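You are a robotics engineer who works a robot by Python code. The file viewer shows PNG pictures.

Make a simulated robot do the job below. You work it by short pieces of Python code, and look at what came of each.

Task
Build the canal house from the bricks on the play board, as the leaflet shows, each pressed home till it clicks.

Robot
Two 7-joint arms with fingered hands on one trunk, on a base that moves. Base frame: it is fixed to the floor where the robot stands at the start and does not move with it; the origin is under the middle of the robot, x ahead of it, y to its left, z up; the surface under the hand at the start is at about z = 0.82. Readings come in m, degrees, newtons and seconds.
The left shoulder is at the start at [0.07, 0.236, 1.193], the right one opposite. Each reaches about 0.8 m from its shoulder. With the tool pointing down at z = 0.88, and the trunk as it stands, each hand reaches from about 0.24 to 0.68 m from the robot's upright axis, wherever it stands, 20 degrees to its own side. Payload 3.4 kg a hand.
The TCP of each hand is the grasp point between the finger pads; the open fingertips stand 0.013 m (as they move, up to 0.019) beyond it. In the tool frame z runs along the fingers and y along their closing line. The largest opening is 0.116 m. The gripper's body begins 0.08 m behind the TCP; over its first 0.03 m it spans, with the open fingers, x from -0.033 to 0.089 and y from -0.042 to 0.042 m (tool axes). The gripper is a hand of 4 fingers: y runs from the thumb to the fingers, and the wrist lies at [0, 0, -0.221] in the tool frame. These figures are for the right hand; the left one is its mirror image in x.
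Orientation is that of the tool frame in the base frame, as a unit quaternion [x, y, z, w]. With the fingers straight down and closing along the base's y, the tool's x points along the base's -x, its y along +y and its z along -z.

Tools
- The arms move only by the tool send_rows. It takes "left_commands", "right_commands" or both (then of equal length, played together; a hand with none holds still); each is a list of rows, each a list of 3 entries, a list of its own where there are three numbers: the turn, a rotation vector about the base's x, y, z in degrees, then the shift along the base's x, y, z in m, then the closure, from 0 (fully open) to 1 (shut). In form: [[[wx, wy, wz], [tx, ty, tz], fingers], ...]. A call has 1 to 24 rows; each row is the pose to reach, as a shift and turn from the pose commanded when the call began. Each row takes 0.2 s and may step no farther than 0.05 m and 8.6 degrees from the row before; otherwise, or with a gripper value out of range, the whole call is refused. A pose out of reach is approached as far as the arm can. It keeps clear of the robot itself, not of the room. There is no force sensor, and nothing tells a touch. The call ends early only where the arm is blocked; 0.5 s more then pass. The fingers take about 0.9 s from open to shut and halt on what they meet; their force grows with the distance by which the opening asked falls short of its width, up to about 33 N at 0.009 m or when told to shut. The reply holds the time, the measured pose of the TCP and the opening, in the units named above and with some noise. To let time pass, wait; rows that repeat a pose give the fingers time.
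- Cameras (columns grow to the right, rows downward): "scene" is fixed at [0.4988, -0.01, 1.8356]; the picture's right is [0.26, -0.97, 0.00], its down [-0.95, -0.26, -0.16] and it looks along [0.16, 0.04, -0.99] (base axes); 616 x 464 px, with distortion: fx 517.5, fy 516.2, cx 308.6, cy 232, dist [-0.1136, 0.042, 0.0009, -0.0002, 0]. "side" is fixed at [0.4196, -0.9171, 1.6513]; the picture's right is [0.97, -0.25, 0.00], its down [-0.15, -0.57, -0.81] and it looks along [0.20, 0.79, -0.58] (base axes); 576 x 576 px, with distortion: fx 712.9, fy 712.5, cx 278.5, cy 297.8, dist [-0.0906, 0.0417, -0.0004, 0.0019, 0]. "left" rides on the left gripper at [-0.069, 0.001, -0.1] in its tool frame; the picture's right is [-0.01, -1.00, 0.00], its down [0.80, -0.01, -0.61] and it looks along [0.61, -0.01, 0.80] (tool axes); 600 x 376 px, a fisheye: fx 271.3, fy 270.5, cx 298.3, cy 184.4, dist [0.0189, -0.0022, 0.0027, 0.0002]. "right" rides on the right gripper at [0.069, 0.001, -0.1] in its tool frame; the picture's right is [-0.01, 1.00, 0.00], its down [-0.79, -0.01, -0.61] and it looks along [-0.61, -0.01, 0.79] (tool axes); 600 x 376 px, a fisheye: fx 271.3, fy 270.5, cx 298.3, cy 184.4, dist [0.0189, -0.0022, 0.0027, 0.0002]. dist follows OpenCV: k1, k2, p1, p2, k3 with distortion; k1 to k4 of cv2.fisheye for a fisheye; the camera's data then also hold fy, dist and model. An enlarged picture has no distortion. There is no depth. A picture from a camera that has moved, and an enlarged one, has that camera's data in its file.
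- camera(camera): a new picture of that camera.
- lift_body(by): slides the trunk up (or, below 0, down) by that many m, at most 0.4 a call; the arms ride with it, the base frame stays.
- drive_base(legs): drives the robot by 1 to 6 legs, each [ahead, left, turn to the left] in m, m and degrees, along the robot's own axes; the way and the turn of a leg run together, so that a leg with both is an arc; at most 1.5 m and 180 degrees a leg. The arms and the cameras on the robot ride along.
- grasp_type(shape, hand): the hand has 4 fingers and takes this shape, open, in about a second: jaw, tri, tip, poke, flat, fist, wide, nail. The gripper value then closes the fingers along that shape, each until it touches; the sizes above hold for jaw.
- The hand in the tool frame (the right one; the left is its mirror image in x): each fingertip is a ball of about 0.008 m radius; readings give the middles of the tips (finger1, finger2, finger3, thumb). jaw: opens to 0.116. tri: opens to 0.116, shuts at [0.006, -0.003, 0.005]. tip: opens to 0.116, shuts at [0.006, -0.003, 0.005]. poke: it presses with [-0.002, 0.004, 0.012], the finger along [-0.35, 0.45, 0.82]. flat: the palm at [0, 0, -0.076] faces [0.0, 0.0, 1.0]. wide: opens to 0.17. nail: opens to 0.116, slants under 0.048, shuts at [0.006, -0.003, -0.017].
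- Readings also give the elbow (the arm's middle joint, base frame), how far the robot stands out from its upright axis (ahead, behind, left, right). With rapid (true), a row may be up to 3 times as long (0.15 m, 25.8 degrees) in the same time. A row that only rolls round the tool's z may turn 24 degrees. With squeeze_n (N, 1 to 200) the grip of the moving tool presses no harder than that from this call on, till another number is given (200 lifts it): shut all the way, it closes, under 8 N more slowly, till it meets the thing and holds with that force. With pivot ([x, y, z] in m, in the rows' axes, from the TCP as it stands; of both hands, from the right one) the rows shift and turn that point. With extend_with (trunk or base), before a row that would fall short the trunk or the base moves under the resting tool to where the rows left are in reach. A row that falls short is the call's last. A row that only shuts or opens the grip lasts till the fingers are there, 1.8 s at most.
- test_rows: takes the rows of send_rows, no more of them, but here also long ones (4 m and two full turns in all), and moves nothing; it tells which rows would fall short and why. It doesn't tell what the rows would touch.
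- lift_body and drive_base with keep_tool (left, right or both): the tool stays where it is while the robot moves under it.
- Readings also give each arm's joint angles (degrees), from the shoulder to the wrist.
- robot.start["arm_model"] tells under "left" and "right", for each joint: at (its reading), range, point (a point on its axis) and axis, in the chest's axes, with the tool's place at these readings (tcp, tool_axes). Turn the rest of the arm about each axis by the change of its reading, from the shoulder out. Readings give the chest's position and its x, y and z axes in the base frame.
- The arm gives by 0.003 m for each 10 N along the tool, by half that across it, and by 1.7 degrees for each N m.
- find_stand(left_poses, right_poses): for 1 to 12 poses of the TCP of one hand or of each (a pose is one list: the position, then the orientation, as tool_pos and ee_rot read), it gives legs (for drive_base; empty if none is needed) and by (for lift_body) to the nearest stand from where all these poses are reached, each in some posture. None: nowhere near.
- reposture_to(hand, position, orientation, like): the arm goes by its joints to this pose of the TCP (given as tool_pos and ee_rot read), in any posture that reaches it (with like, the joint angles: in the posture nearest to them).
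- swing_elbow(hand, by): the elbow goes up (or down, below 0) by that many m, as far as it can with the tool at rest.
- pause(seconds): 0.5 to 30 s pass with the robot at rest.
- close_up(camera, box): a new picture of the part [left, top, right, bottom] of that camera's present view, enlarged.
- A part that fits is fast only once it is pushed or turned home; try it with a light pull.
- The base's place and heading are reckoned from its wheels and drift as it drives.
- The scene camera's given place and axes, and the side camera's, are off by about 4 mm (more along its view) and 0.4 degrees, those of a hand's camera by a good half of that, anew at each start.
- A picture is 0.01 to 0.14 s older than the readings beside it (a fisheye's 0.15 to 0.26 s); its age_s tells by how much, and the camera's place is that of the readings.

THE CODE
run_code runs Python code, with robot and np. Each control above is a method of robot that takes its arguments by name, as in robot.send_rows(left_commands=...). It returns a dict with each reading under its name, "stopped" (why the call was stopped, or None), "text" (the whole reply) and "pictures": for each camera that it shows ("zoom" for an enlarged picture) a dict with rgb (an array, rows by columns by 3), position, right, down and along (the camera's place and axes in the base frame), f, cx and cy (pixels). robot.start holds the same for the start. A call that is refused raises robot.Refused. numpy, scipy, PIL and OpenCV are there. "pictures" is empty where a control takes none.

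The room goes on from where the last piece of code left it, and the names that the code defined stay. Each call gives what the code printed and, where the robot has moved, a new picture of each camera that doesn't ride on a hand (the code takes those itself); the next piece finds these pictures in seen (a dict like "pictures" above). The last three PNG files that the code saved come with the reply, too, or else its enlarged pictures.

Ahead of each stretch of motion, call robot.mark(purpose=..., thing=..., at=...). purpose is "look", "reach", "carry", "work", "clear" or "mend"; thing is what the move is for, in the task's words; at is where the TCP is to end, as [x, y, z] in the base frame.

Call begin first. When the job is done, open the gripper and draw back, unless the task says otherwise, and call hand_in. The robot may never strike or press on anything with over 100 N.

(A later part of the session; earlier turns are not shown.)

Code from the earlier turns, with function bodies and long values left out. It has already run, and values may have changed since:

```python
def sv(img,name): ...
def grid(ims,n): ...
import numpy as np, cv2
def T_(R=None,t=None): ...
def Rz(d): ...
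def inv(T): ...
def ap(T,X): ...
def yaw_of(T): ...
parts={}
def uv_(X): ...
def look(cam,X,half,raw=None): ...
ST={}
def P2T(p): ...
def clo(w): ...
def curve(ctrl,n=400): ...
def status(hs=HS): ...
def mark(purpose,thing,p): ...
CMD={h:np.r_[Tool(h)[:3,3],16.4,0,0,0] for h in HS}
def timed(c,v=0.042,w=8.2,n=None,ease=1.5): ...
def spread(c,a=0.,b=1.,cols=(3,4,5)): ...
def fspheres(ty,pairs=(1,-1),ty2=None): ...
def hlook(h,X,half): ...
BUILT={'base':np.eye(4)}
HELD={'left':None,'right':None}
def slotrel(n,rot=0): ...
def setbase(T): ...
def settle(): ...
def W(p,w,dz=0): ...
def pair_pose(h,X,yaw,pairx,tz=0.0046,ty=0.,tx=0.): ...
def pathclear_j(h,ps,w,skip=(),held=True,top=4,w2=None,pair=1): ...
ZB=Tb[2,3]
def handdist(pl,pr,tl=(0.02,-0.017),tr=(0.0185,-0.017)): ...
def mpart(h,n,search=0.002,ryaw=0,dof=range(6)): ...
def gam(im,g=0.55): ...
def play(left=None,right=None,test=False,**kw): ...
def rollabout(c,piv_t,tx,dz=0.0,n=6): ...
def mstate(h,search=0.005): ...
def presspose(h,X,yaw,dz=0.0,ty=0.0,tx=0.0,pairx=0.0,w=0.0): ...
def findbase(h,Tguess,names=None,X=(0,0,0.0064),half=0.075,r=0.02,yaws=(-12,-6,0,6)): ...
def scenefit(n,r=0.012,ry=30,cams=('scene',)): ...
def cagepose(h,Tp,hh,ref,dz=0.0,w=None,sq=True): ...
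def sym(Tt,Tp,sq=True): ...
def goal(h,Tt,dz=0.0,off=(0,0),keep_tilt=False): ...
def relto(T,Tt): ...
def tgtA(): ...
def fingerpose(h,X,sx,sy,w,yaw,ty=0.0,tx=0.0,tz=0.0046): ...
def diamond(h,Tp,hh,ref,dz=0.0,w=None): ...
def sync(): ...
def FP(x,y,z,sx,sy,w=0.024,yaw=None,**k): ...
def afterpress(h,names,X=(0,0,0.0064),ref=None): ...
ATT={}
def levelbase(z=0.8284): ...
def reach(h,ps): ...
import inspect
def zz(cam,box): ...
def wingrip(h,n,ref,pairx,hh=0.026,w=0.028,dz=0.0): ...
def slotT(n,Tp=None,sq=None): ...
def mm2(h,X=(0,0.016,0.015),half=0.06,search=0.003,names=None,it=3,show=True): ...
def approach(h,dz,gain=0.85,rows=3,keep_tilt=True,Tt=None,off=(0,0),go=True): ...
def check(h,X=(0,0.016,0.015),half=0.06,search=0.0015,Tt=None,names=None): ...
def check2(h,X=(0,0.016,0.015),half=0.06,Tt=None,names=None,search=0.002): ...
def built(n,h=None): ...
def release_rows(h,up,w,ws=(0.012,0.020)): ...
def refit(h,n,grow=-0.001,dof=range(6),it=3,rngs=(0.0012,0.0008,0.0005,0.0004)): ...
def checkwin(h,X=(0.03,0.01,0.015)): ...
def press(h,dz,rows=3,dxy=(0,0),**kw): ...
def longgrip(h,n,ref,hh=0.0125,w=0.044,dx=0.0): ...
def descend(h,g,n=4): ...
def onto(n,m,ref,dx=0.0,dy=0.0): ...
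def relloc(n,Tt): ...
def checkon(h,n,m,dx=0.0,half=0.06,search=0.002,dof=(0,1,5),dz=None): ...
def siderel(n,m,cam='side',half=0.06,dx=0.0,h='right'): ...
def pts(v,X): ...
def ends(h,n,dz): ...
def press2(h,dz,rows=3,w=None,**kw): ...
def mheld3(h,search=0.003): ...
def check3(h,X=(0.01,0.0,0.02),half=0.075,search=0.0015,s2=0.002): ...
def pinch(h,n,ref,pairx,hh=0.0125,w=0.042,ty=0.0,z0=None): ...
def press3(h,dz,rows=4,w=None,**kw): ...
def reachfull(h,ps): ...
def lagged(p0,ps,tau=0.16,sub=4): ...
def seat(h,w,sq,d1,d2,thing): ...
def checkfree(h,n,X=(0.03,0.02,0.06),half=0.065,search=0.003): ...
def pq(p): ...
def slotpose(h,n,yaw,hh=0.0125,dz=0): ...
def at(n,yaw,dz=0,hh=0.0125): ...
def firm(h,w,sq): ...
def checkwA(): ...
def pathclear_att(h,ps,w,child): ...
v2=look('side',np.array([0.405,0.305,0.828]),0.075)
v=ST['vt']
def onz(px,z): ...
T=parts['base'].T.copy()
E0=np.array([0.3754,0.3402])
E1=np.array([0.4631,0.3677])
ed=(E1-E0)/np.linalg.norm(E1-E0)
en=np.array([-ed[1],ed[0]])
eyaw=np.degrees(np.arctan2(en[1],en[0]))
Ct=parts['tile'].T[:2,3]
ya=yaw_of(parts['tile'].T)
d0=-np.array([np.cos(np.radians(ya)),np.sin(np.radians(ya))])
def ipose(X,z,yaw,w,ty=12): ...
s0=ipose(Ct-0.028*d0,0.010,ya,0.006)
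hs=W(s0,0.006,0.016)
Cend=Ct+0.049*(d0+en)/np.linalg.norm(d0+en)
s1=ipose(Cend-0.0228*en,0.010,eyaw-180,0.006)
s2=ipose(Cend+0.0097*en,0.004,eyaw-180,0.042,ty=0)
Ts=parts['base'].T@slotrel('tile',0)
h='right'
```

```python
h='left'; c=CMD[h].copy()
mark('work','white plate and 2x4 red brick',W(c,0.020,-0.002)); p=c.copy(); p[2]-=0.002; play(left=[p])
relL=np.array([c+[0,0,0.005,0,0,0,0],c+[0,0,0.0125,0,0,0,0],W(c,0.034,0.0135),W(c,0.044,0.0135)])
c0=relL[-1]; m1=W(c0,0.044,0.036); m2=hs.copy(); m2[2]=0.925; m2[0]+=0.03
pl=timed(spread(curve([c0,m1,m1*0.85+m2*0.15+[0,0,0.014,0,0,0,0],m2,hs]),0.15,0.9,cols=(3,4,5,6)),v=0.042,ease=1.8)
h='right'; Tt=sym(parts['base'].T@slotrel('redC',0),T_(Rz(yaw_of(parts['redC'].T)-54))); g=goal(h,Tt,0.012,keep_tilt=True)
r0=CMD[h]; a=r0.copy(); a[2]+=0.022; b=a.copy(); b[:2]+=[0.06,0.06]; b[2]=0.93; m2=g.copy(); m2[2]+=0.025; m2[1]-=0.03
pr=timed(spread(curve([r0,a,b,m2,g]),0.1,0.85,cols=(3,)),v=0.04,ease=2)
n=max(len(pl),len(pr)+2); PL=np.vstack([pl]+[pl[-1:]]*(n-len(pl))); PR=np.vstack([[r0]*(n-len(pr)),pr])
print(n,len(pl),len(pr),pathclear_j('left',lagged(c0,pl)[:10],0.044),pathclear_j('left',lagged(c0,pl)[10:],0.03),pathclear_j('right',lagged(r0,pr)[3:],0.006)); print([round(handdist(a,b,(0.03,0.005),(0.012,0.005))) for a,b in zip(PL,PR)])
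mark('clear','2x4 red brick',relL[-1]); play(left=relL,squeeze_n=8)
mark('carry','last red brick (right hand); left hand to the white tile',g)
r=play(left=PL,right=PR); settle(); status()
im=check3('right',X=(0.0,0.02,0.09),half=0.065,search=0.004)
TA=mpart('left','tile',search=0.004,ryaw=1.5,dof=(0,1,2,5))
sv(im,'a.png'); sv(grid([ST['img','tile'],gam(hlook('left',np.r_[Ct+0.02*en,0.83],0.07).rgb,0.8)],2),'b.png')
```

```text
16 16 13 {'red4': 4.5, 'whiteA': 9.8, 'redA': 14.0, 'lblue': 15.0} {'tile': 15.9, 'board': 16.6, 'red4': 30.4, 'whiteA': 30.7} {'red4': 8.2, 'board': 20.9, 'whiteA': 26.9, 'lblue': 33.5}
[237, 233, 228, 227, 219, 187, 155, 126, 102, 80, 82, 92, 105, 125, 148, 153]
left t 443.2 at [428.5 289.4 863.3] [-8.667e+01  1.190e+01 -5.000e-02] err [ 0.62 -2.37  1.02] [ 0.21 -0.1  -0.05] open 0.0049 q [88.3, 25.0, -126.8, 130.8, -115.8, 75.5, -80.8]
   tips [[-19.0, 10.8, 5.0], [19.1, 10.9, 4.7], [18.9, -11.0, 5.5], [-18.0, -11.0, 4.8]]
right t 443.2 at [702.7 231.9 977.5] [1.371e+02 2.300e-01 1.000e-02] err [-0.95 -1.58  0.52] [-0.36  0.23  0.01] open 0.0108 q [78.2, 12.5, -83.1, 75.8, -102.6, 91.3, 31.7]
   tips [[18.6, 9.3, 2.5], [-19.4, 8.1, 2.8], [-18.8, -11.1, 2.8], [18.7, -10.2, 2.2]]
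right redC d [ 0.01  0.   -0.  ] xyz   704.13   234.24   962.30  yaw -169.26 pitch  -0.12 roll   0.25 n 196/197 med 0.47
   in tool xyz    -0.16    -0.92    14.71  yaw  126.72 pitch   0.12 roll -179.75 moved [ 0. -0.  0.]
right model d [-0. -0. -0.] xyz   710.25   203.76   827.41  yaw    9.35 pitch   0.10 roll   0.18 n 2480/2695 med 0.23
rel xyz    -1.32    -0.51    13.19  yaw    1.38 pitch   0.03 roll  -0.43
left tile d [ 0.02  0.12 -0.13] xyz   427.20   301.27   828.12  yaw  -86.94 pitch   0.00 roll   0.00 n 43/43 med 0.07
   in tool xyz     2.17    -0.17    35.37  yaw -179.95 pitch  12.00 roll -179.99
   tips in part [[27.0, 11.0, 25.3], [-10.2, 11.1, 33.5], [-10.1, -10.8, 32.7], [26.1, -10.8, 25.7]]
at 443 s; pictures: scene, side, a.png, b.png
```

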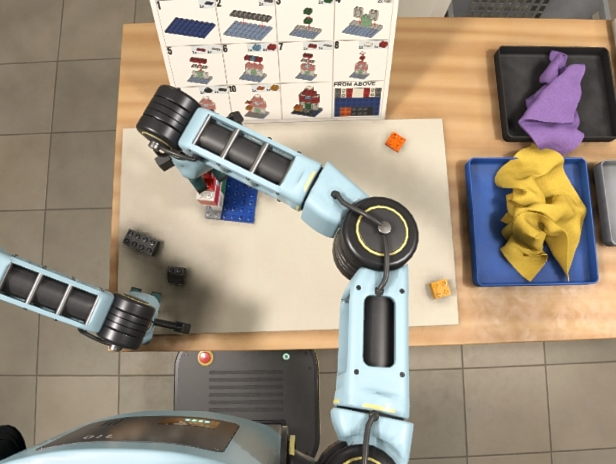

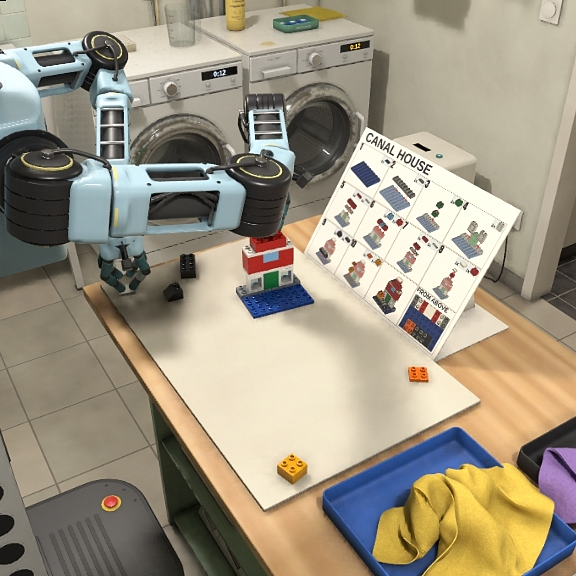

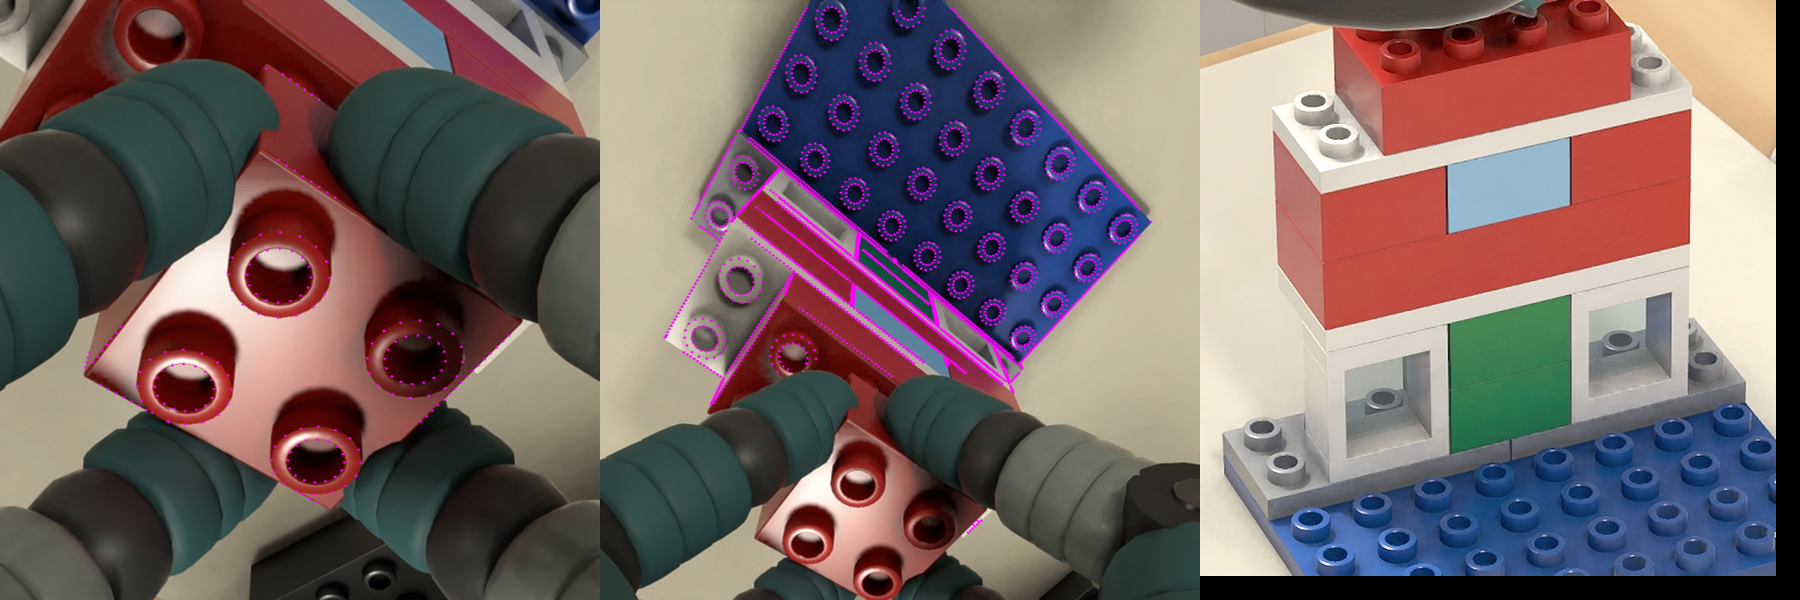

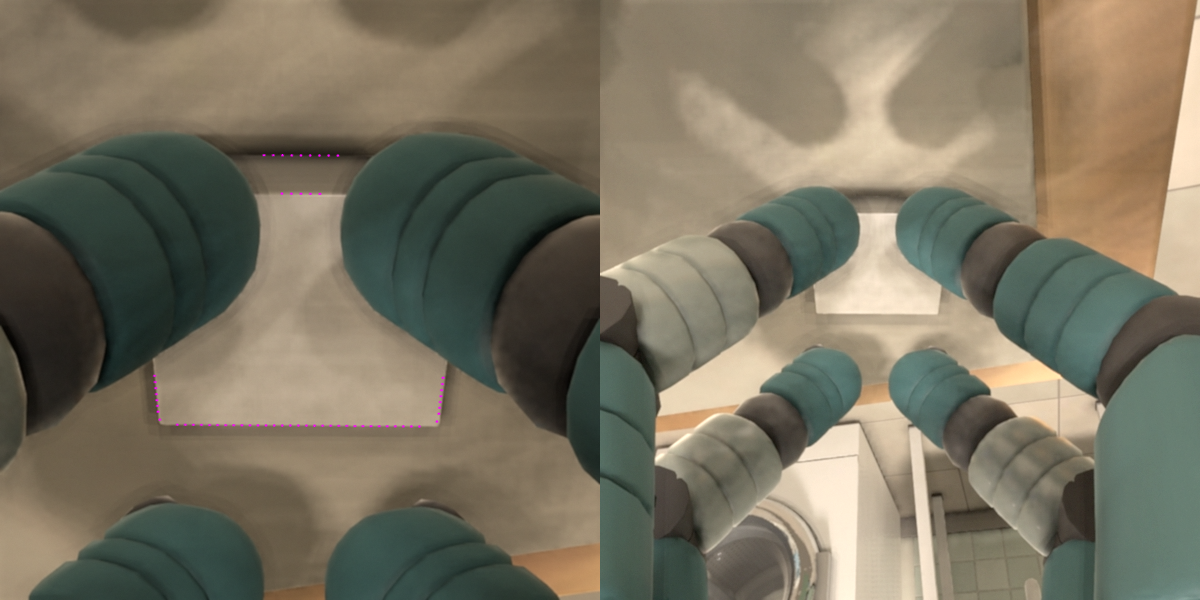

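```python
pr=approach('right',0.0062,gain=0.5,rows=3,go=False)
h='left'; Ct=parts['tile'].T[:2,3].copy(); ya=yaw_of(parts['tile'].T); dirv=lambda y:-np.array([np.cos(np.radians(y)),np.sin(np.radians(y))])
zz=0.0106
s0=ipose(Ct-0.027*dirv(ya),zz,ya,0.006); C=Ct.copy(); cs=[s0]
for k in range(41):
    y=ya+(eyaw-180-ya)*min(1,k/30); cs.append(ipose(C-0.0228*dirv(y),zz,y,0.006)); C=C+0.001*dirv(y)
cs=np.array(cs); cs[:,6]=CMD[h][6]; s0[6]=CMD[h][6]
pl=np.vstack([timed(curve([CMD[h],s0]),n=3,ease=1),timed(cs,n=7,ease=1.5)]); print(pl.round(4)[[2,-1]],(C-E0)@en)
mark('work','white tile, pushed to the board edge (left hand); last red brick lined up (right hand)',pl[-1])
play(left=pl,right=pr); settle(); status()
im=check3('right',X=(0.0,0.02,0.09),half=0.065)
T=T_(Rz(eyaw-180),np.r_[C-0.001*en,0.8284]); parts['tile'].T=T
TA=mpart('left','tile',search=0.004,ryaw=4.5,dof=(0,1,2,5)); print('edge dist',(TA[:2,3]-E0)@en)
ST['vl']=hlook('left',np.r_[C+0.01*en,0.83],0.05)
sv(im[:,:1200],'a.png'); sv(grid([ST['img','tile'],gam(ST['vl'].rgb,0.8)],2),'b.png')
```

```text
[[  0.4277   0.292    0.8469 -86.9376  12.       0.       0.9483]
 [  0.4205   0.3355   0.8469 -72.5902  12.       0.       0.9483]] -0.011975784089048792
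left t 446.3 at [421.7 336.6 847.1] [-72.55  12.06  -0.13] err [1.2  1.13 0.26] [ 0.04  0.06 -0.13] open 0.0048 q [86.6, 35.9, -129.5, 130.5, -118.9, 73.6, -76.3]
   tips [[-19.0, 10.8, 5.0], [19.1, 10.9, 4.7], [18.9, -11.0, 5.5], [-18.0, -11.0, 4.8]]
right t 446.3 at [704.9 234.3 970. ] [1.3594e+02 1.9000e-01 1.2000e-01] err [ 0.65  0.44 -0.04] [-0.14  0.19  0.12] open 0.0127 q [77.5, 11.9, -83.5, 74.5, -103.1, 90.5, 32.3]
   tips [[18.6, 9.3, 2.5], [-19.4, 8.1, 2.8], [-18.8, -11.1, 2.8], [18.7, -10.2, 2.2]]
right redC d [-0.    0.   -0.01] xyz   704.87   234.53   955.47  yaw -170.46 pitch   0.81 roll   0.41 n 195/196 med 0.43
   in tool xyz    -0.01    -0.96    14.54  yaw  126.54 pitch  -0.81 roll -179.59 moved [ 0.02 -0.   -0.02]
right model d [ 0. -0. -0.] xyz   709.76   202.15   827.53  yaw    9.08 pitch   0.03 roll   0.24 n 2464/2685 med 0.22
rel xyz     0.22     1.28     6.21  yaw    0.46 pitch  -0.84 roll  -0.65
left tile d [-0.13  0.42 -0.03] xyz   419.00   340.27   829.09  yaw  -73.14 pitch   0.00 roll   0.00 n 38/38 med 0.13
   in tool xyz     1.23    -0.02    18.43  yaw -179.43 pitch  12.00 roll -179.88
   tips in part [[22.5, 11.0, 8.9], [-14.7, 10.8, 17.1], [-14.5, -11.1, 16.3], [21.8, -10.8, 9.3]]
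edge dist -0.012983078446042667
at 446 s; pictures: scene, side, a.png, b.png
```

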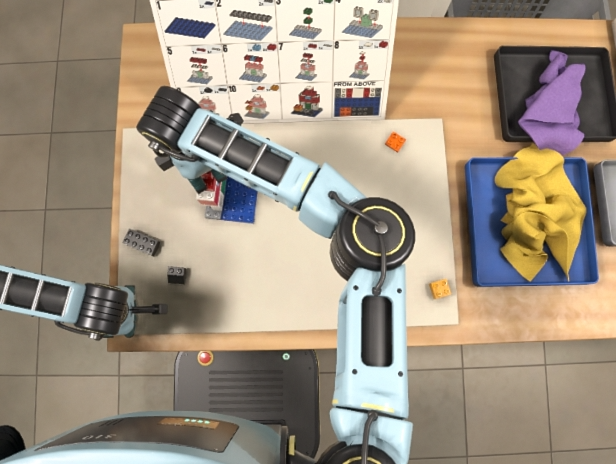

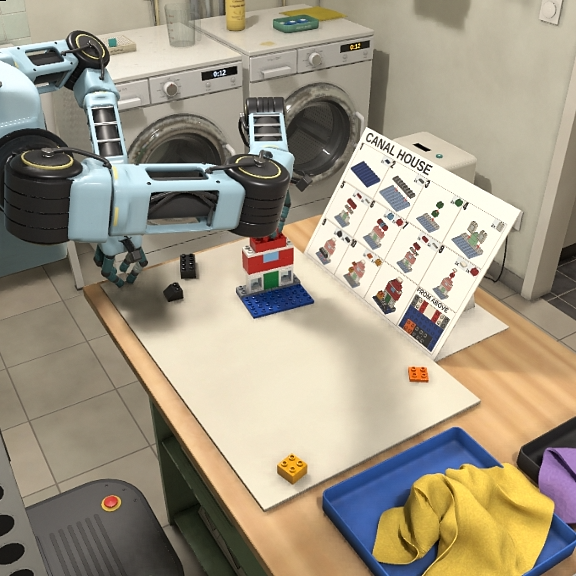

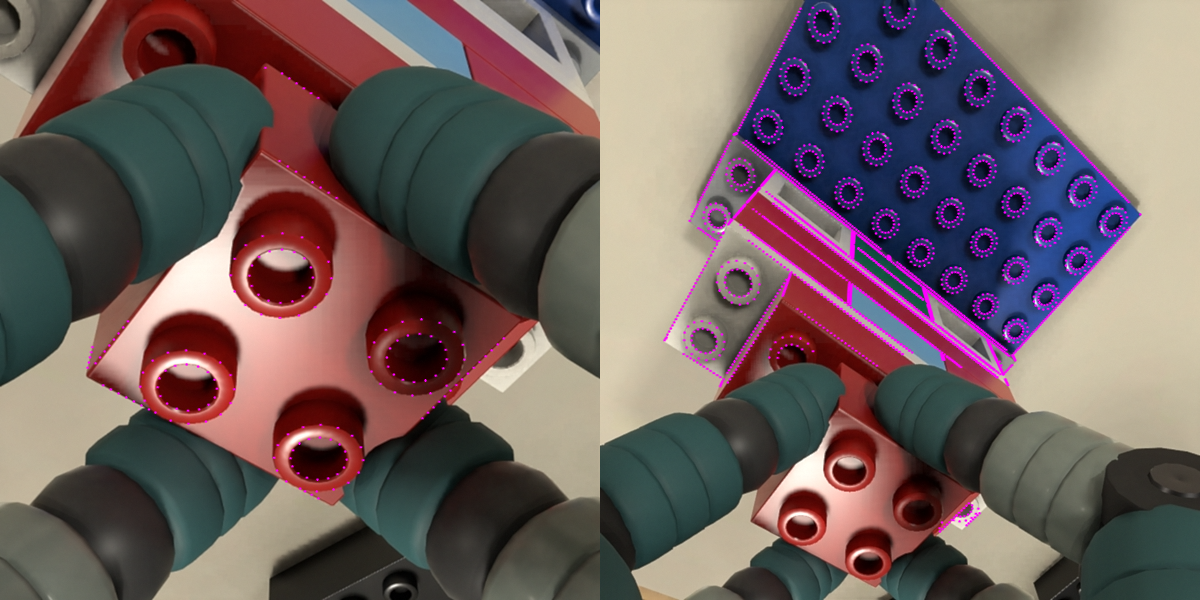

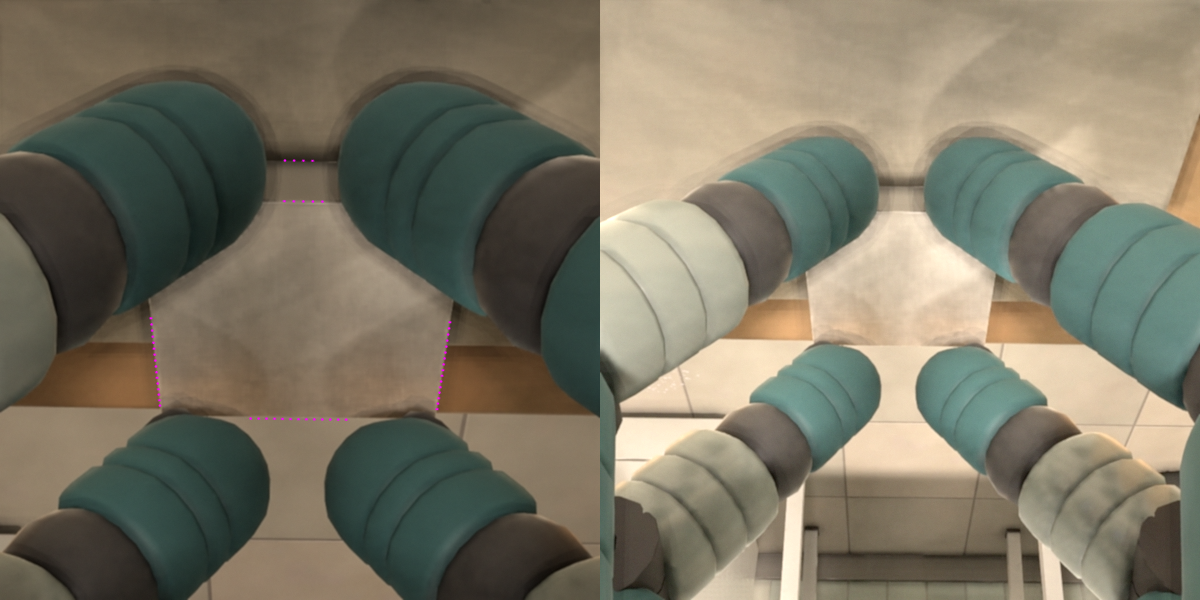

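```python
def edgeoff(v,pxs,T,z=None):
    X=np.array([np.array(v.onz(np.array(p,float),T[2,3] if z is None else z)).ravel() for p in pxs]); return (ap(inv(T),X)*1000).round(2)
print(edgeoff(ST['view','tile'],[[110,343],[490,346]],parts['tile'].T))
Tt_=parts['tile'].T; print(edgeoff(ST['view','tile'],[[300,416],[300,201]],Tt_,Tt_[2,3]+0.0063),edgeoff(ST['view','tile'],[[300,160]],Tt_))
h='right'; approach(h,0.0018,gain=0.55,rows=3)
sv(check3('right',X=(0.0,0.02,0.09),half=0.065),'a.png')
```

```text
[[-10.19  21.58   0.  ]
 [ -9.87 -21.88   0.  ]]
[[-15.25  -0.23   6.3 ]
 [ 15.67   0.27   6.3 ]] [[15.73  0.29  0.  ]]
right t 448.1 at [704.5 234.6 968.4] [1.355e+02 1.600e-01 1.000e-01] err [0.32 1.47 2.8 ] [-0.12  0.16  0.1 ] open 0.0121 q [77.3, 11.8, -83.6, 74.1, -103.2, 90.2, 32.5]
   tips [[18.8, 9.9, 3.2], [-19.4, 8.1, 2.8], [-18.7, -10.3, 2.7], [18.7, -10.2, 2.2]]
right redC d [ 0.01 -0.01  0.01] xyz   704.78   233.69   951.49  yaw -170.63 pitch   0.35 roll   0.90 n 197/198 med 0.41
   in tool xyz     0.03    -0.80    14.12  yaw  126.25 pitch  -0.35 roll -179.10 moved [-0.  0. -0.]
right model d [ 0. -0.  0.] xyz   709.48   201.80   825.11  yaw    9.13 pitch   0.03 roll   0.25 n 2450/2664 med 0.22
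rel xyz     0.35     0.78     4.63  yaw    0.23 pitch  -0.38 roll  -1.15
at 448 s; pictures: scene, side, a.png
```

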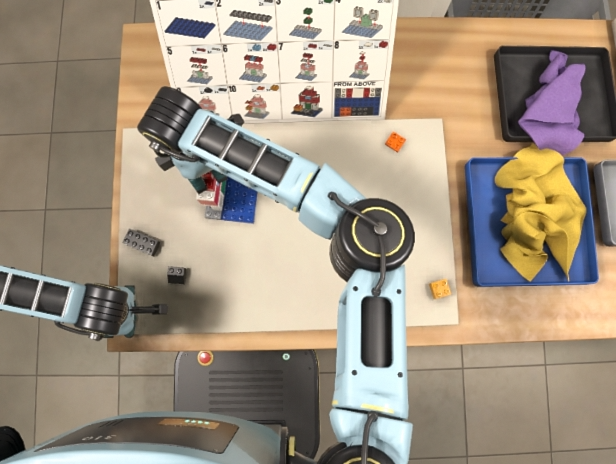

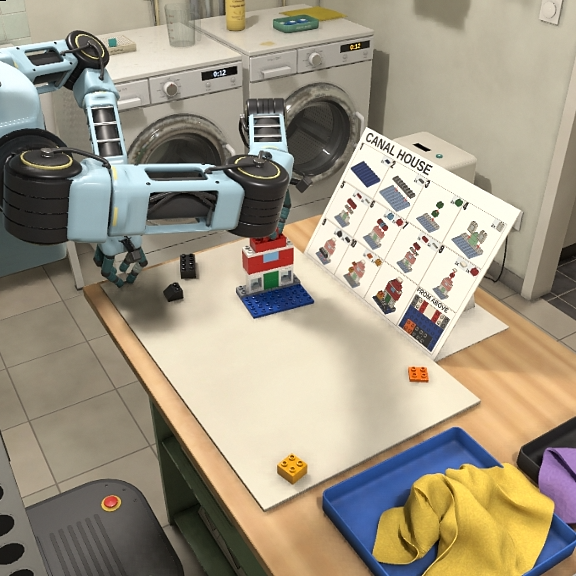

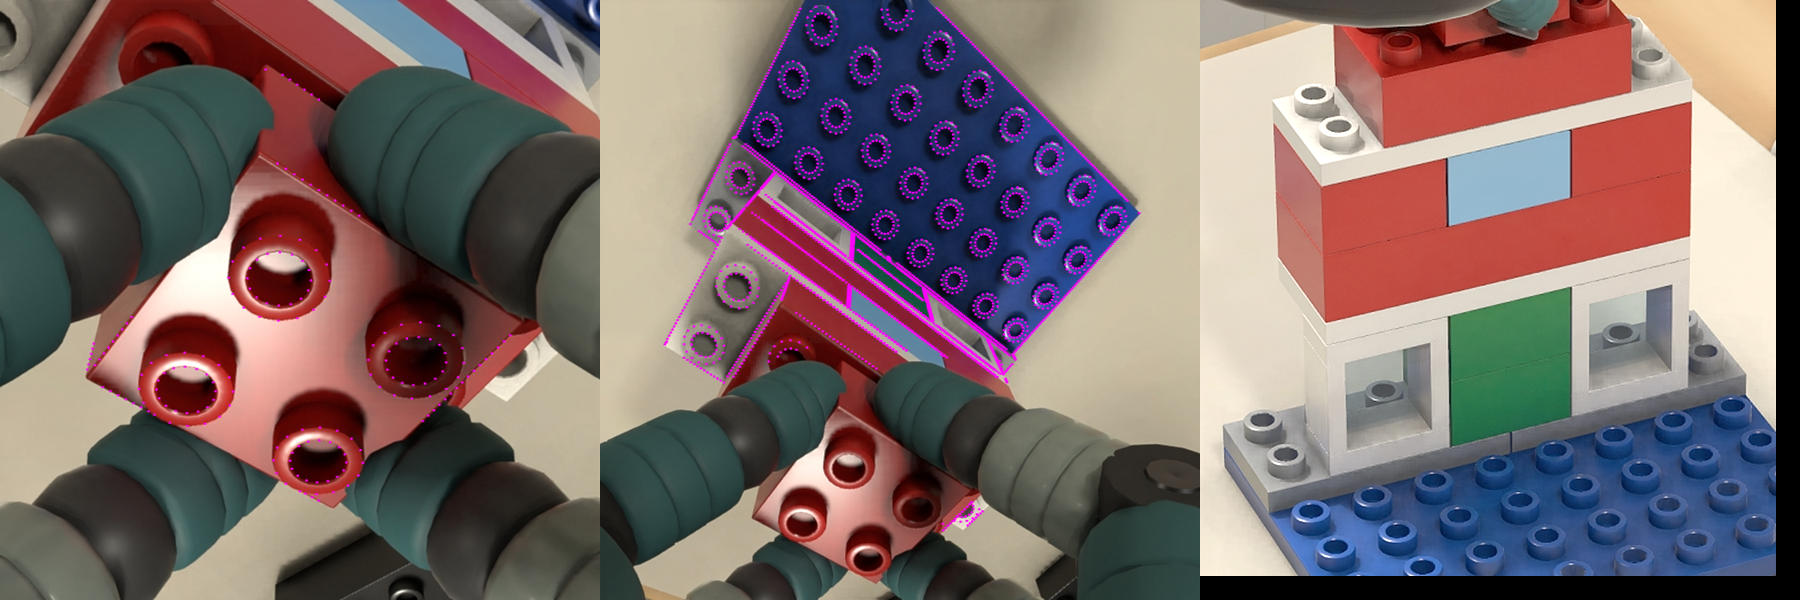

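```python
h='right'; c=CMD[h].copy(); d=Rz(9.1)@[-0.0003,-0.0008,0]
a=c.copy(); a[:3]+=d; a[2]+=0.0018; b=c.copy(); b[:3]+=d; b[2]+=0.0002
play(right=[a,b]); settle(); status([h])
sv(check3('right',X=(0.0,0.02,0.09),half=0.065),'a.png')
```

```text
right t 449.7 at [703.5 232.6 968.2] [1.3552e+02 1.8000e-01 1.2000e-01] err [-0.51  0.35  2.38] [-0.1   0.18  0.12] open 0.0116 q [77.2, 12.1, -83.7, 74.7, -103.3, 90.1, 32.7]
   tips [[18.8, 9.9, 3.2], [-19.4, 8.1, 2.8], [-18.7, -10.3, 2.7], [18.7, -10.2, 2.2]]
right redC d [ 0.01 -0.01  0.01] xyz   704.61   232.93   951.61  yaw -171.11 pitch   0.23 roll   0.09 n 199/201 med 0.44
   in tool xyz    -0.03    -0.86    14.19  yaw  126.73 pitch  -0.23 roll -179.91 moved [ 0.01 -0.   -0.01]
right model d [ 0. -0.  0.] xyz   709.44   201.81   826.16  yaw    9.10 pitch   0.07 roll   0.20 n 2438/2652 med 0.23
rel xyz    -0.02    -0.06     3.73  yaw   -0.21 pitch  -0.30 roll  -0.29
at 450 s; pictures: scene, side, a.png
```

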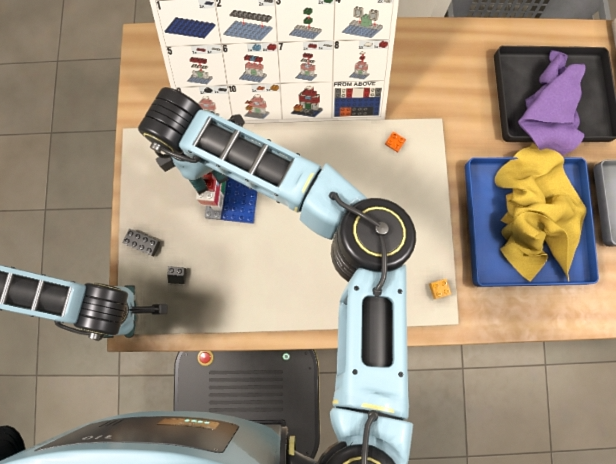

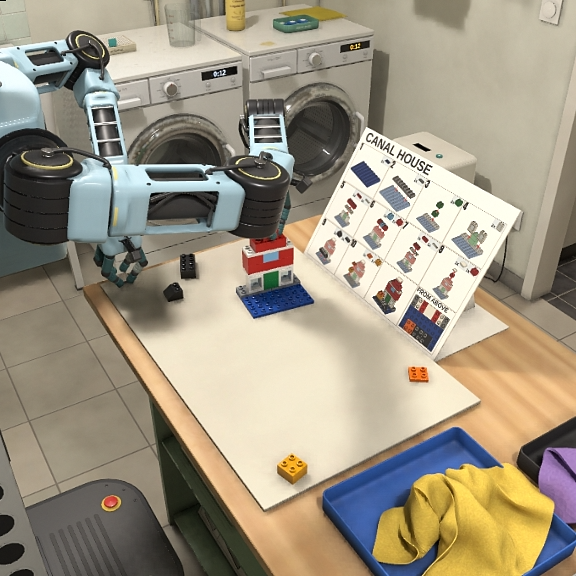

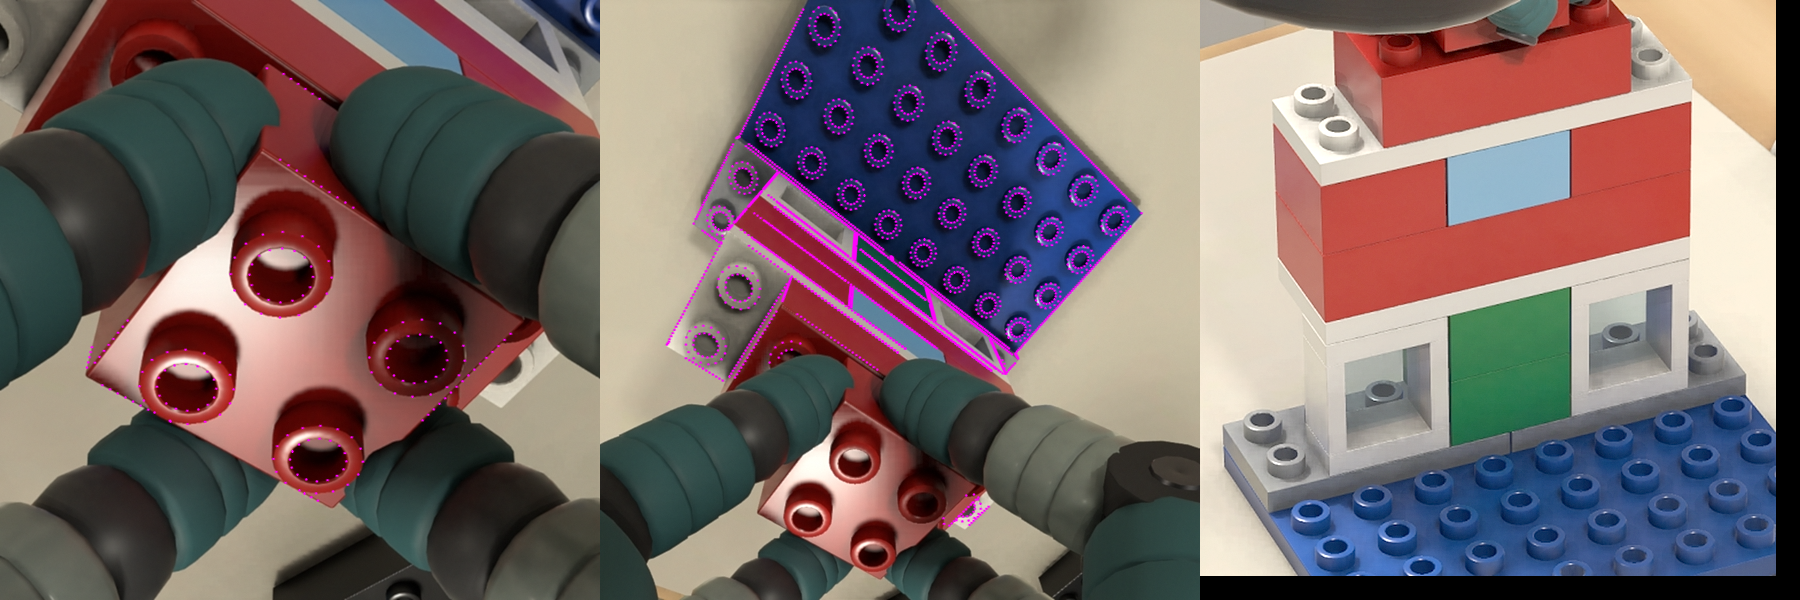

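```python
h='right'; mark('work','last red brick',W(CMD[h],0.003,-0.010))
press3(h,0.010,rows=4,w=0.003,squeeze_n=16)
sv(check3('right',X=(0.0,0.02,0.09),half=0.065,search=0.003,s2=0.003),'a.png')
```

```text
right t 451.6 at [704.1 232.8 964.9] [135.49   0.22  -0.36] err [0.03 0.52 9.14] [-0.13  0.22 -0.36] open 0.0123 q [76.8, 12.1, -83.8, 74.1, -103.6, 89.4, 32.2]
   tips [[18.8, 9.3, 1.9], [-19.2, 8.3, 2.4], [-18.7, -9.6, 2.5], [19.2, -10.1, 3.1]]
right redC d [-0.    0.   -0.01] xyz   704.74   233.14   942.08  yaw -171.49 pitch   0.59 roll  -0.07 n 200/200 med 0.46
   in tool xyz    -0.07    -1.09    13.72  yaw  127.11 pitch  -0.59 roll 179.93 moved [-0.03 -0.02  0.06]
right model d [0. 0. 0.] xyz   709.17   201.38   819.46  yaw    9.05 pitch   0.30 roll  -0.00 n 2424/2636 med 0.22
rel xyz    -0.02     0.05     1.02  yaw   -0.54 pitch  -0.89 roll   0.07
at 452 s; pictures: scene, side, a.png
```

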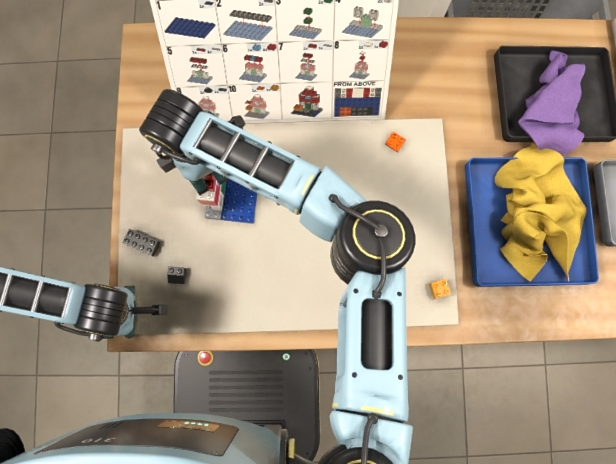

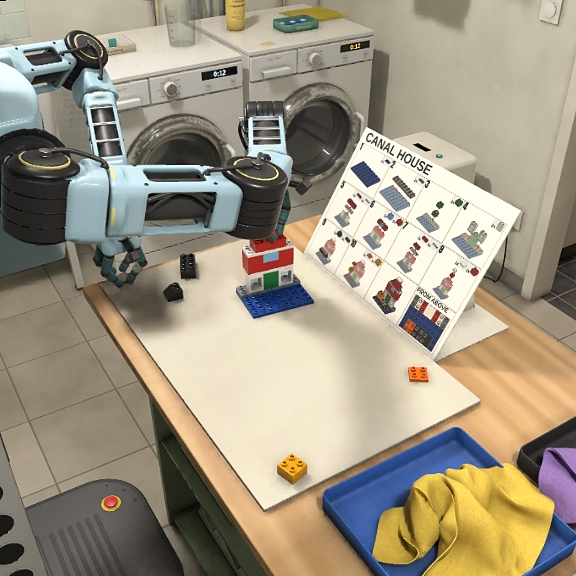

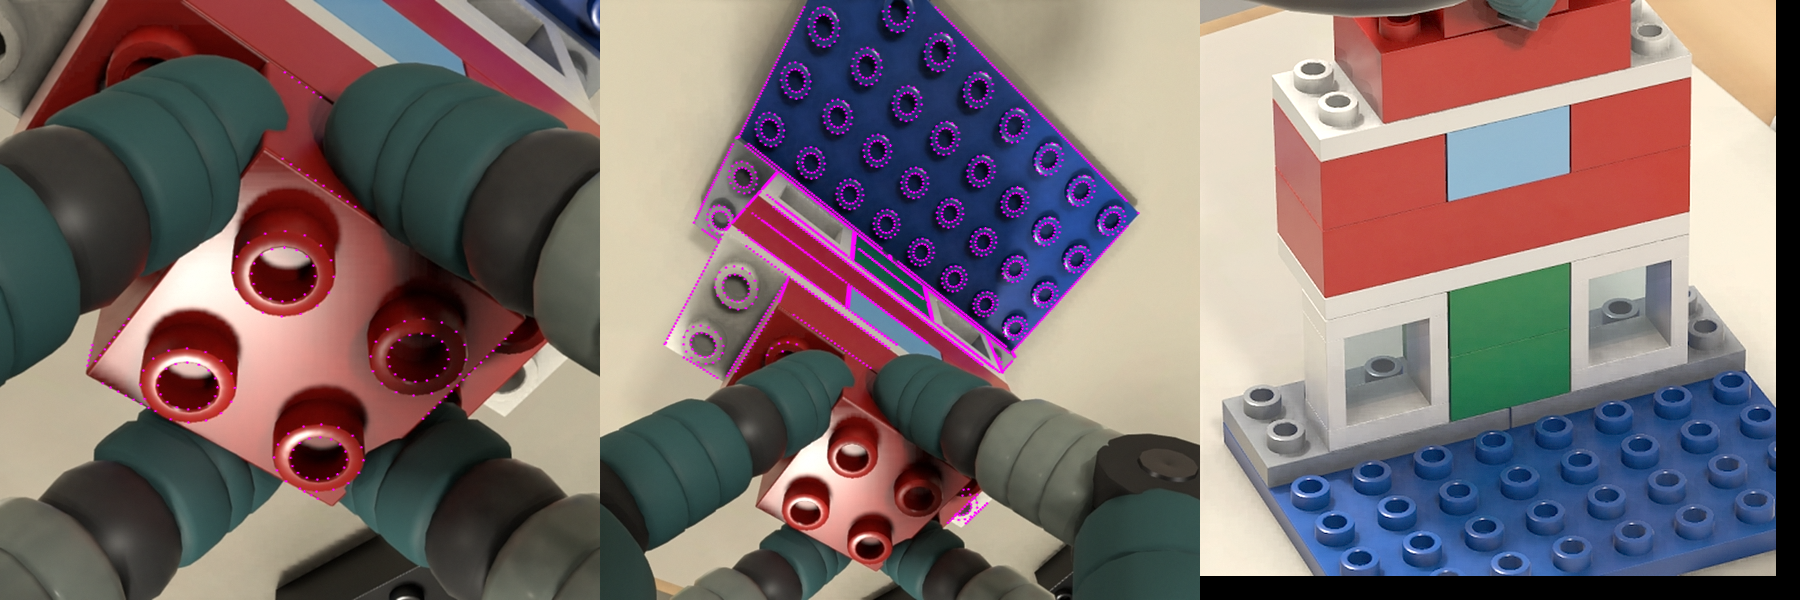

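```python
h='right'; press3(h,0.003,rows=2)
sv(check3('right',X=(0.0,0.02,0.09),half=0.065,search=0.002,s2=0.002),'a.png')
```

```text
right t 452.8 at [704.2 233.  964.7] [135.52   0.22  -0.38] err [ 0.14  0.71 11.94] [-0.09  0.22 -0.38] open 0.0126 q [76.8, 11.9, -83.9, 73.7, -103.6, 89.4, 31.9]
   tips [[18.8, 9.3, 1.9], [-19.2, 8.3, 2.4], [-18.7, -9.6, 2.5], [19.2, -10.1, 3.1]]
right redC d [ 0.01 -0.01  0.01] xyz   704.68   233.01   939.21  yaw -171.60 pitch   0.47 roll   0.14 n 198/198 med 0.45
   in tool xyz    -0.03    -0.96    13.59  yaw  127.22 pitch  -0.47 roll -179.86 moved [0.01 0.   0.01]
right model d [0. 0. 0.] xyz   709.00   201.18   816.69  yaw    9.01 pitch   0.34 roll  -0.03 n 2421/2636 med 0.22
rel xyz    -0.00     0.04     0.94  yaw   -0.61 pitch  -0.81 roll  -0.10
at 453 s; pictures: scene, side, a.png
```

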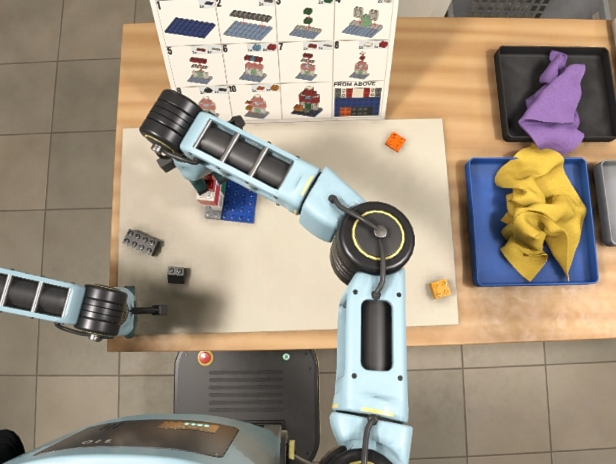

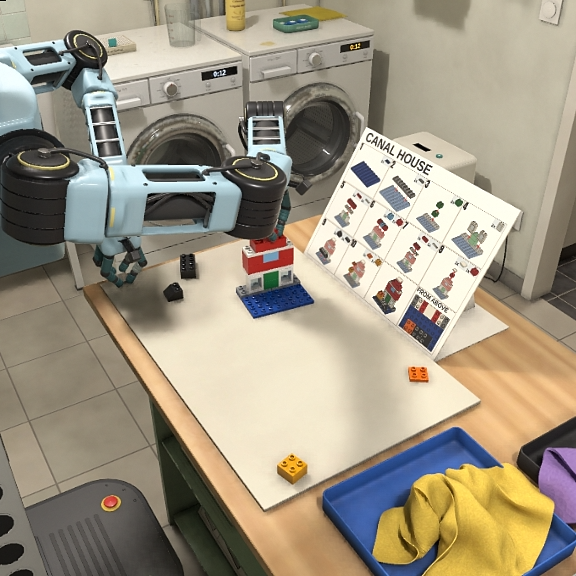

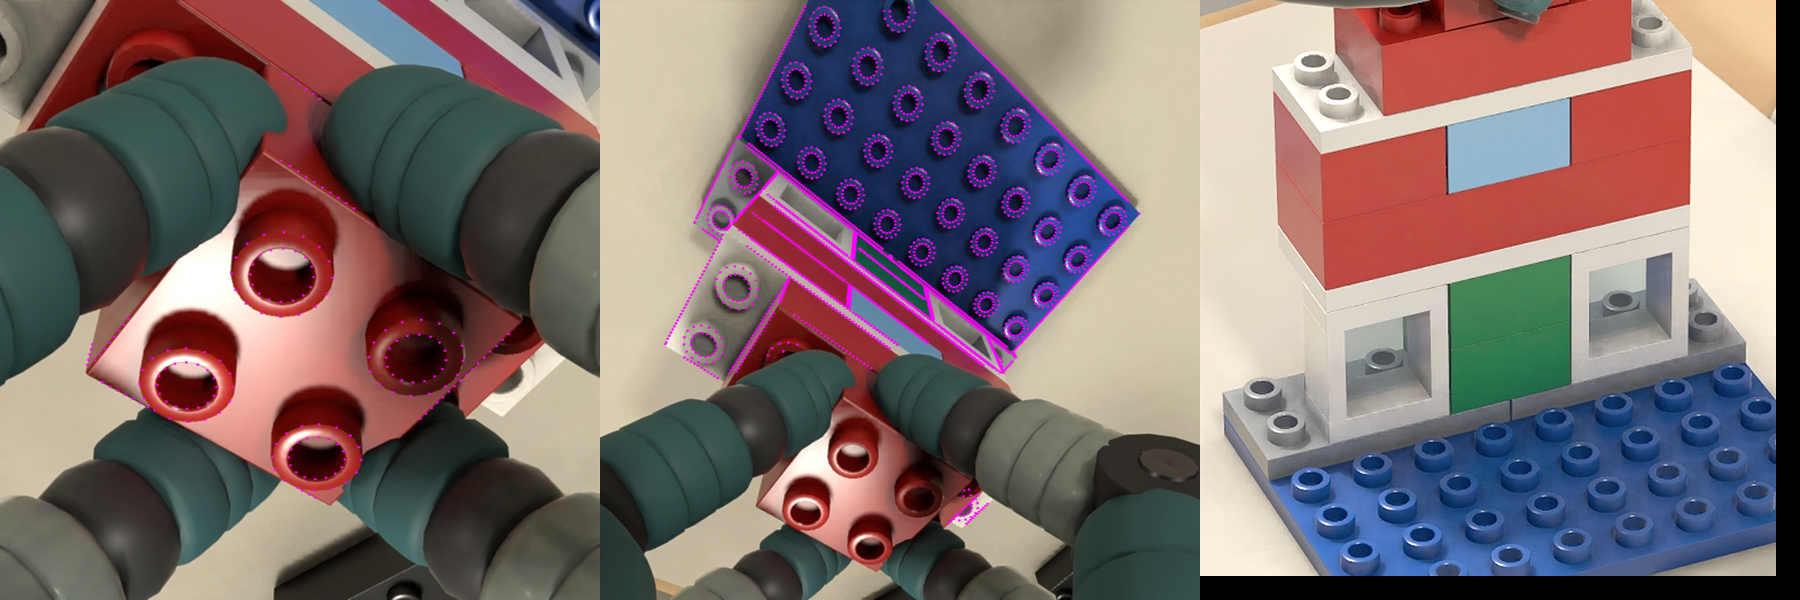

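```python
built('redC','right'); levelbase(); T=parts['base'].T.copy(); T[:2,3]=[0.7092,0.2020]; setbase(T)
h='right'; relR=release_rows(h,0.012,0.026)
c0=relR[-1]; m1=W(c0,0.026,0.036); e=np.array([0.60,0.11,0.93,185,0,0,clo(0.042)]); m2=e.copy(); m2[2]=m1[2]-0.01; m2[:2]+=[0.03,0.02]
pr=timed(spread(curve([c0,m1,m1*0.8+m2*0.2+[0,0,0.008,0,0,0,0],m2,e]),0.25,0.9,cols=(3,6)),v=0.04,ease=1.8)
print(len(pr),pathclear_j(h,lagged(c0,pr)[:8],0.028),pathclear_j(h,lagged(c0,pr)[8:],0.042))
l0=CMD['left']; l1=l0.copy(); l1[:2]+=0.0066*en; pl=timed(curve([l0,l1]),n=4)
mark('clear','last red brick',relR[-1]); play(right=relR,squeeze_n=8)
mark('work','white tile, pushed to overhang the edge (left hand); right hand draws back',l1)
play(left=pl,right=pr); settle(); status()
parts['tile'].T[:2,3]+=0.0066*en
TA=mpart('left','tile',search=0.002,ryaw=1.5,dof=(0,1,2,5))
v=look('side',ap(parts['base'].T,[0,0.03,0.09]),0.075)
sv(grid([ST['img','tile'],gam(v.rgb,0.7)],2),'a.png')
```

```text
10 {'red4': -0.2, 'redC': 2.5, 'whiteA': 18.7, 'redA': 25.3} {'redC': 22.1, 'red4': 33.8, 'whiteA': 50.7, 'redB': 57.1}
left t 457.7 at [419.2 341.9 845.6] [-7.263e+01  1.204e+01 -2.000e-02] err [ 0.67  0.1  -1.28] [-0.04  0.04 -0.02] open 0.0072 q [86.0, 38.0, -129.3, 131.2, -119.9, 74.1, -77.4]
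   tips [[-19.2, 11.9, 5.3], [19.1, 10.9, 4.7], [18.9, -11.0, 5.5], [-19.3, -11.5, 4.3]]
right t 457.7 at [599.7 109.2 928.8] [ 1.8466e+02  4.0000e-02 -7.0000e-02] err [-0.28 -0.78 -1.25] [-0.34  0.04 -0.07] open 0.0406 q [71.2, 40.7, -89.8, 118.8, -108.4, 86.3, 0.3]
   tips [[18.4, 29.1, 5.1], [-19.3, 28.3, 5.0], [-18.7, -28.7, 4.7], [18.4, -29.6, 5.1]]
left tile d [ 0.01 -0.16  0.19] xyz   417.28   346.91   829.86  yaw  -72.97 pitch   0.00 roll   0.00 n 40/40 med 0.34
   in tool xyz     1.65     0.33    17.74  yaw -179.62 pitch  12.00 roll -179.92
   tips in part [[22.9, 11.7, 7.8], [-14.4, 10.5, 16.4], [-14.3, -11.4, 15.6], [23.4, -11.7, 8.8]]
at 458 s; pictures: scene, side, a.png
```

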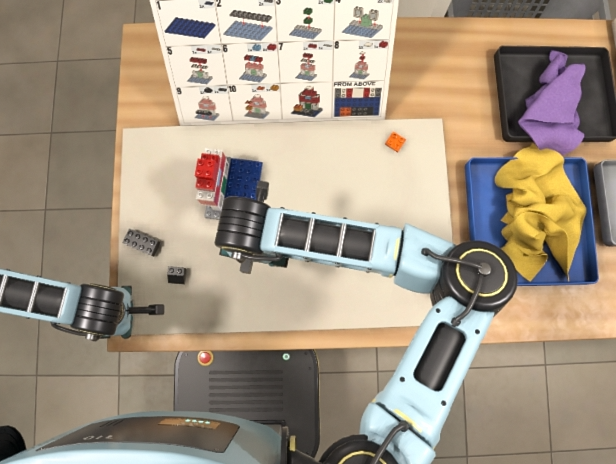

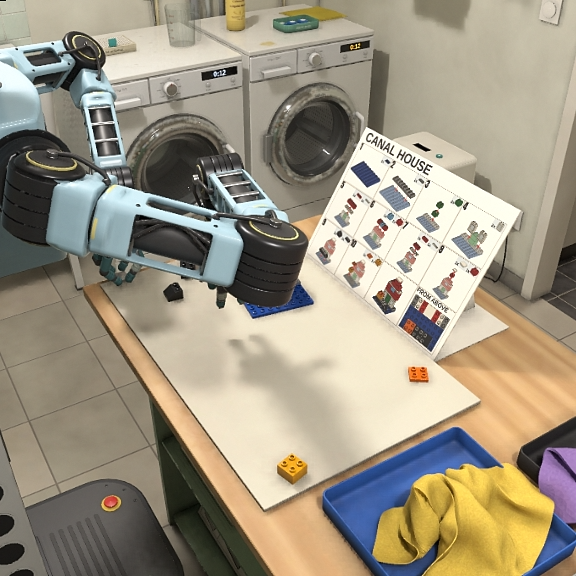

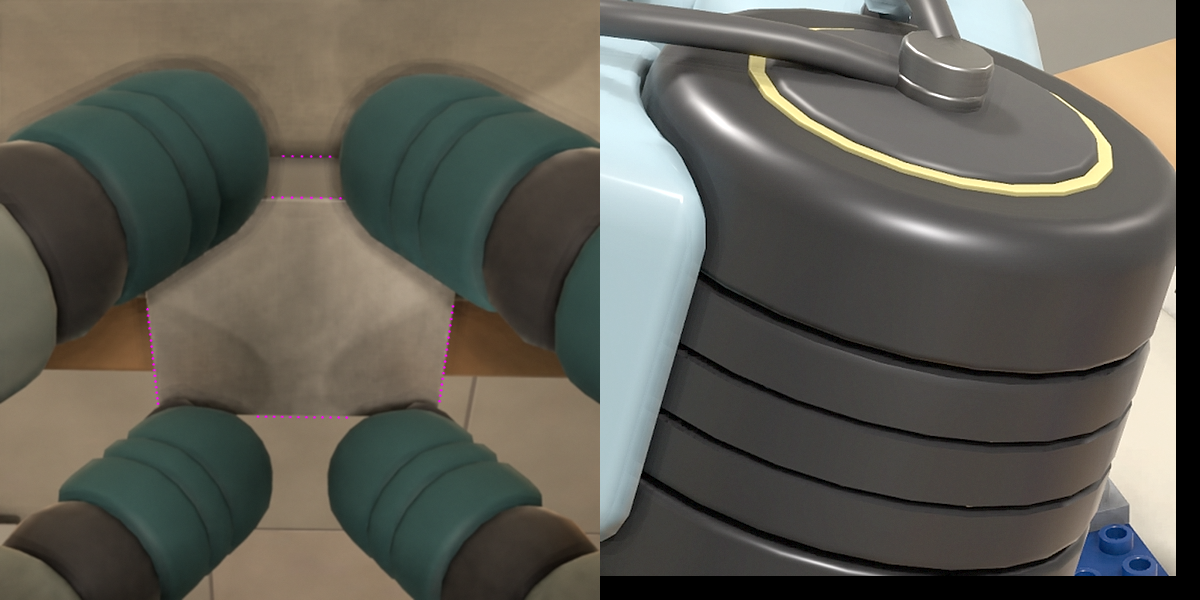

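```python
h='left'; T=parts['tile'].T; print(edgeoff(ST['view','tile'],[[135,297],[470,300]],T))
c=CMD[h].copy(); yw=yaw_of(T)
a=W(c,0.006,0.003); a[6]=c[6]; a[:2]-=0.003*en; b=W(a,0.025); b2=W(a,0.044)
Xp=ap(T,[-0.0103,0,0]); e=W(pair_pose(h,np.r_[Xp[:2],T[2,3]-0.0003+0.0042],yw,-0.019,tz=0.0046,ty=12),0.044); d=e.copy(); d[2]=a[2]
pl=np.vstack([a,b,b2,timed(curve([b2,d,d*0.5+e*0.5,e]),n=5)]); print(pl.round(4))
mark('reach','white tile',e)
play(left=pl); settle(); status([h])
TA=mpart('left','tile',search=0.002,ryaw=1.5,dof=(0,1,2,5))
sv(ST['img','tile'],'a.png')
```

```text
[[ -3.42  17.88   0.  ]
 [ -3.31 -18.61   0.  ]]
[[  0.4194   0.3389   0.8499 -72.5902  12.       0.       0.9483]
 [  0.4194   0.3389   0.8499 -72.5902  12.       0.       0.7845]
 [  0.4194   0.3389   0.8499 -72.5902  12.       0.       0.6207]
 [  0.4183   0.3428   0.8499 -72.6324  12.       0.       0.6207]
 [  0.4151   0.3534   0.8498 -72.7474  12.       0.       0.6207]
 [  0.4117   0.365    0.8494 -72.8725  12.       0.       0.6207]
 [  0.4091   0.3736   0.8462 -72.9658  12.       0.       0.6207]
 [  0.4091   0.3736   0.8422 -72.9658  12.       0.       0.6207]]
left t 460.9 at [411.3 370.  845.7] [-7.319e+01  1.150e+01 -3.000e-02] err [ 2.18 -3.65  3.45] [-0.22 -0.5  -0.03] open 0.0435 q [83.4, 49.1, -127.3, 133.9, -124.2, 75.8, -85.4]
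   tips [[-18.7, 29.6, 4.1], [19.9, 29.3, 5.3], [19.5, -30.0, 5.1], [-18.9, -29.9, 3.7]]
left tile d [-0.    0.03 -0.09] xyz   415.47   349.97   825.72  yaw  -72.82 pitch   0.00 roll   0.00 n 107/114 med 0.25
   in tool xyz   -27.37    -0.83    11.04  yaw  179.86 pitch  12.00 roll 179.97
   tips in part [[-7.0, 30.4, 8.6], [-45.0, 30.2, 15.4], [-44.7, -29.1, 15.6], [-6.8, -29.1, 8.9]]
at 461 s; pictures: scene, side, a.png
```

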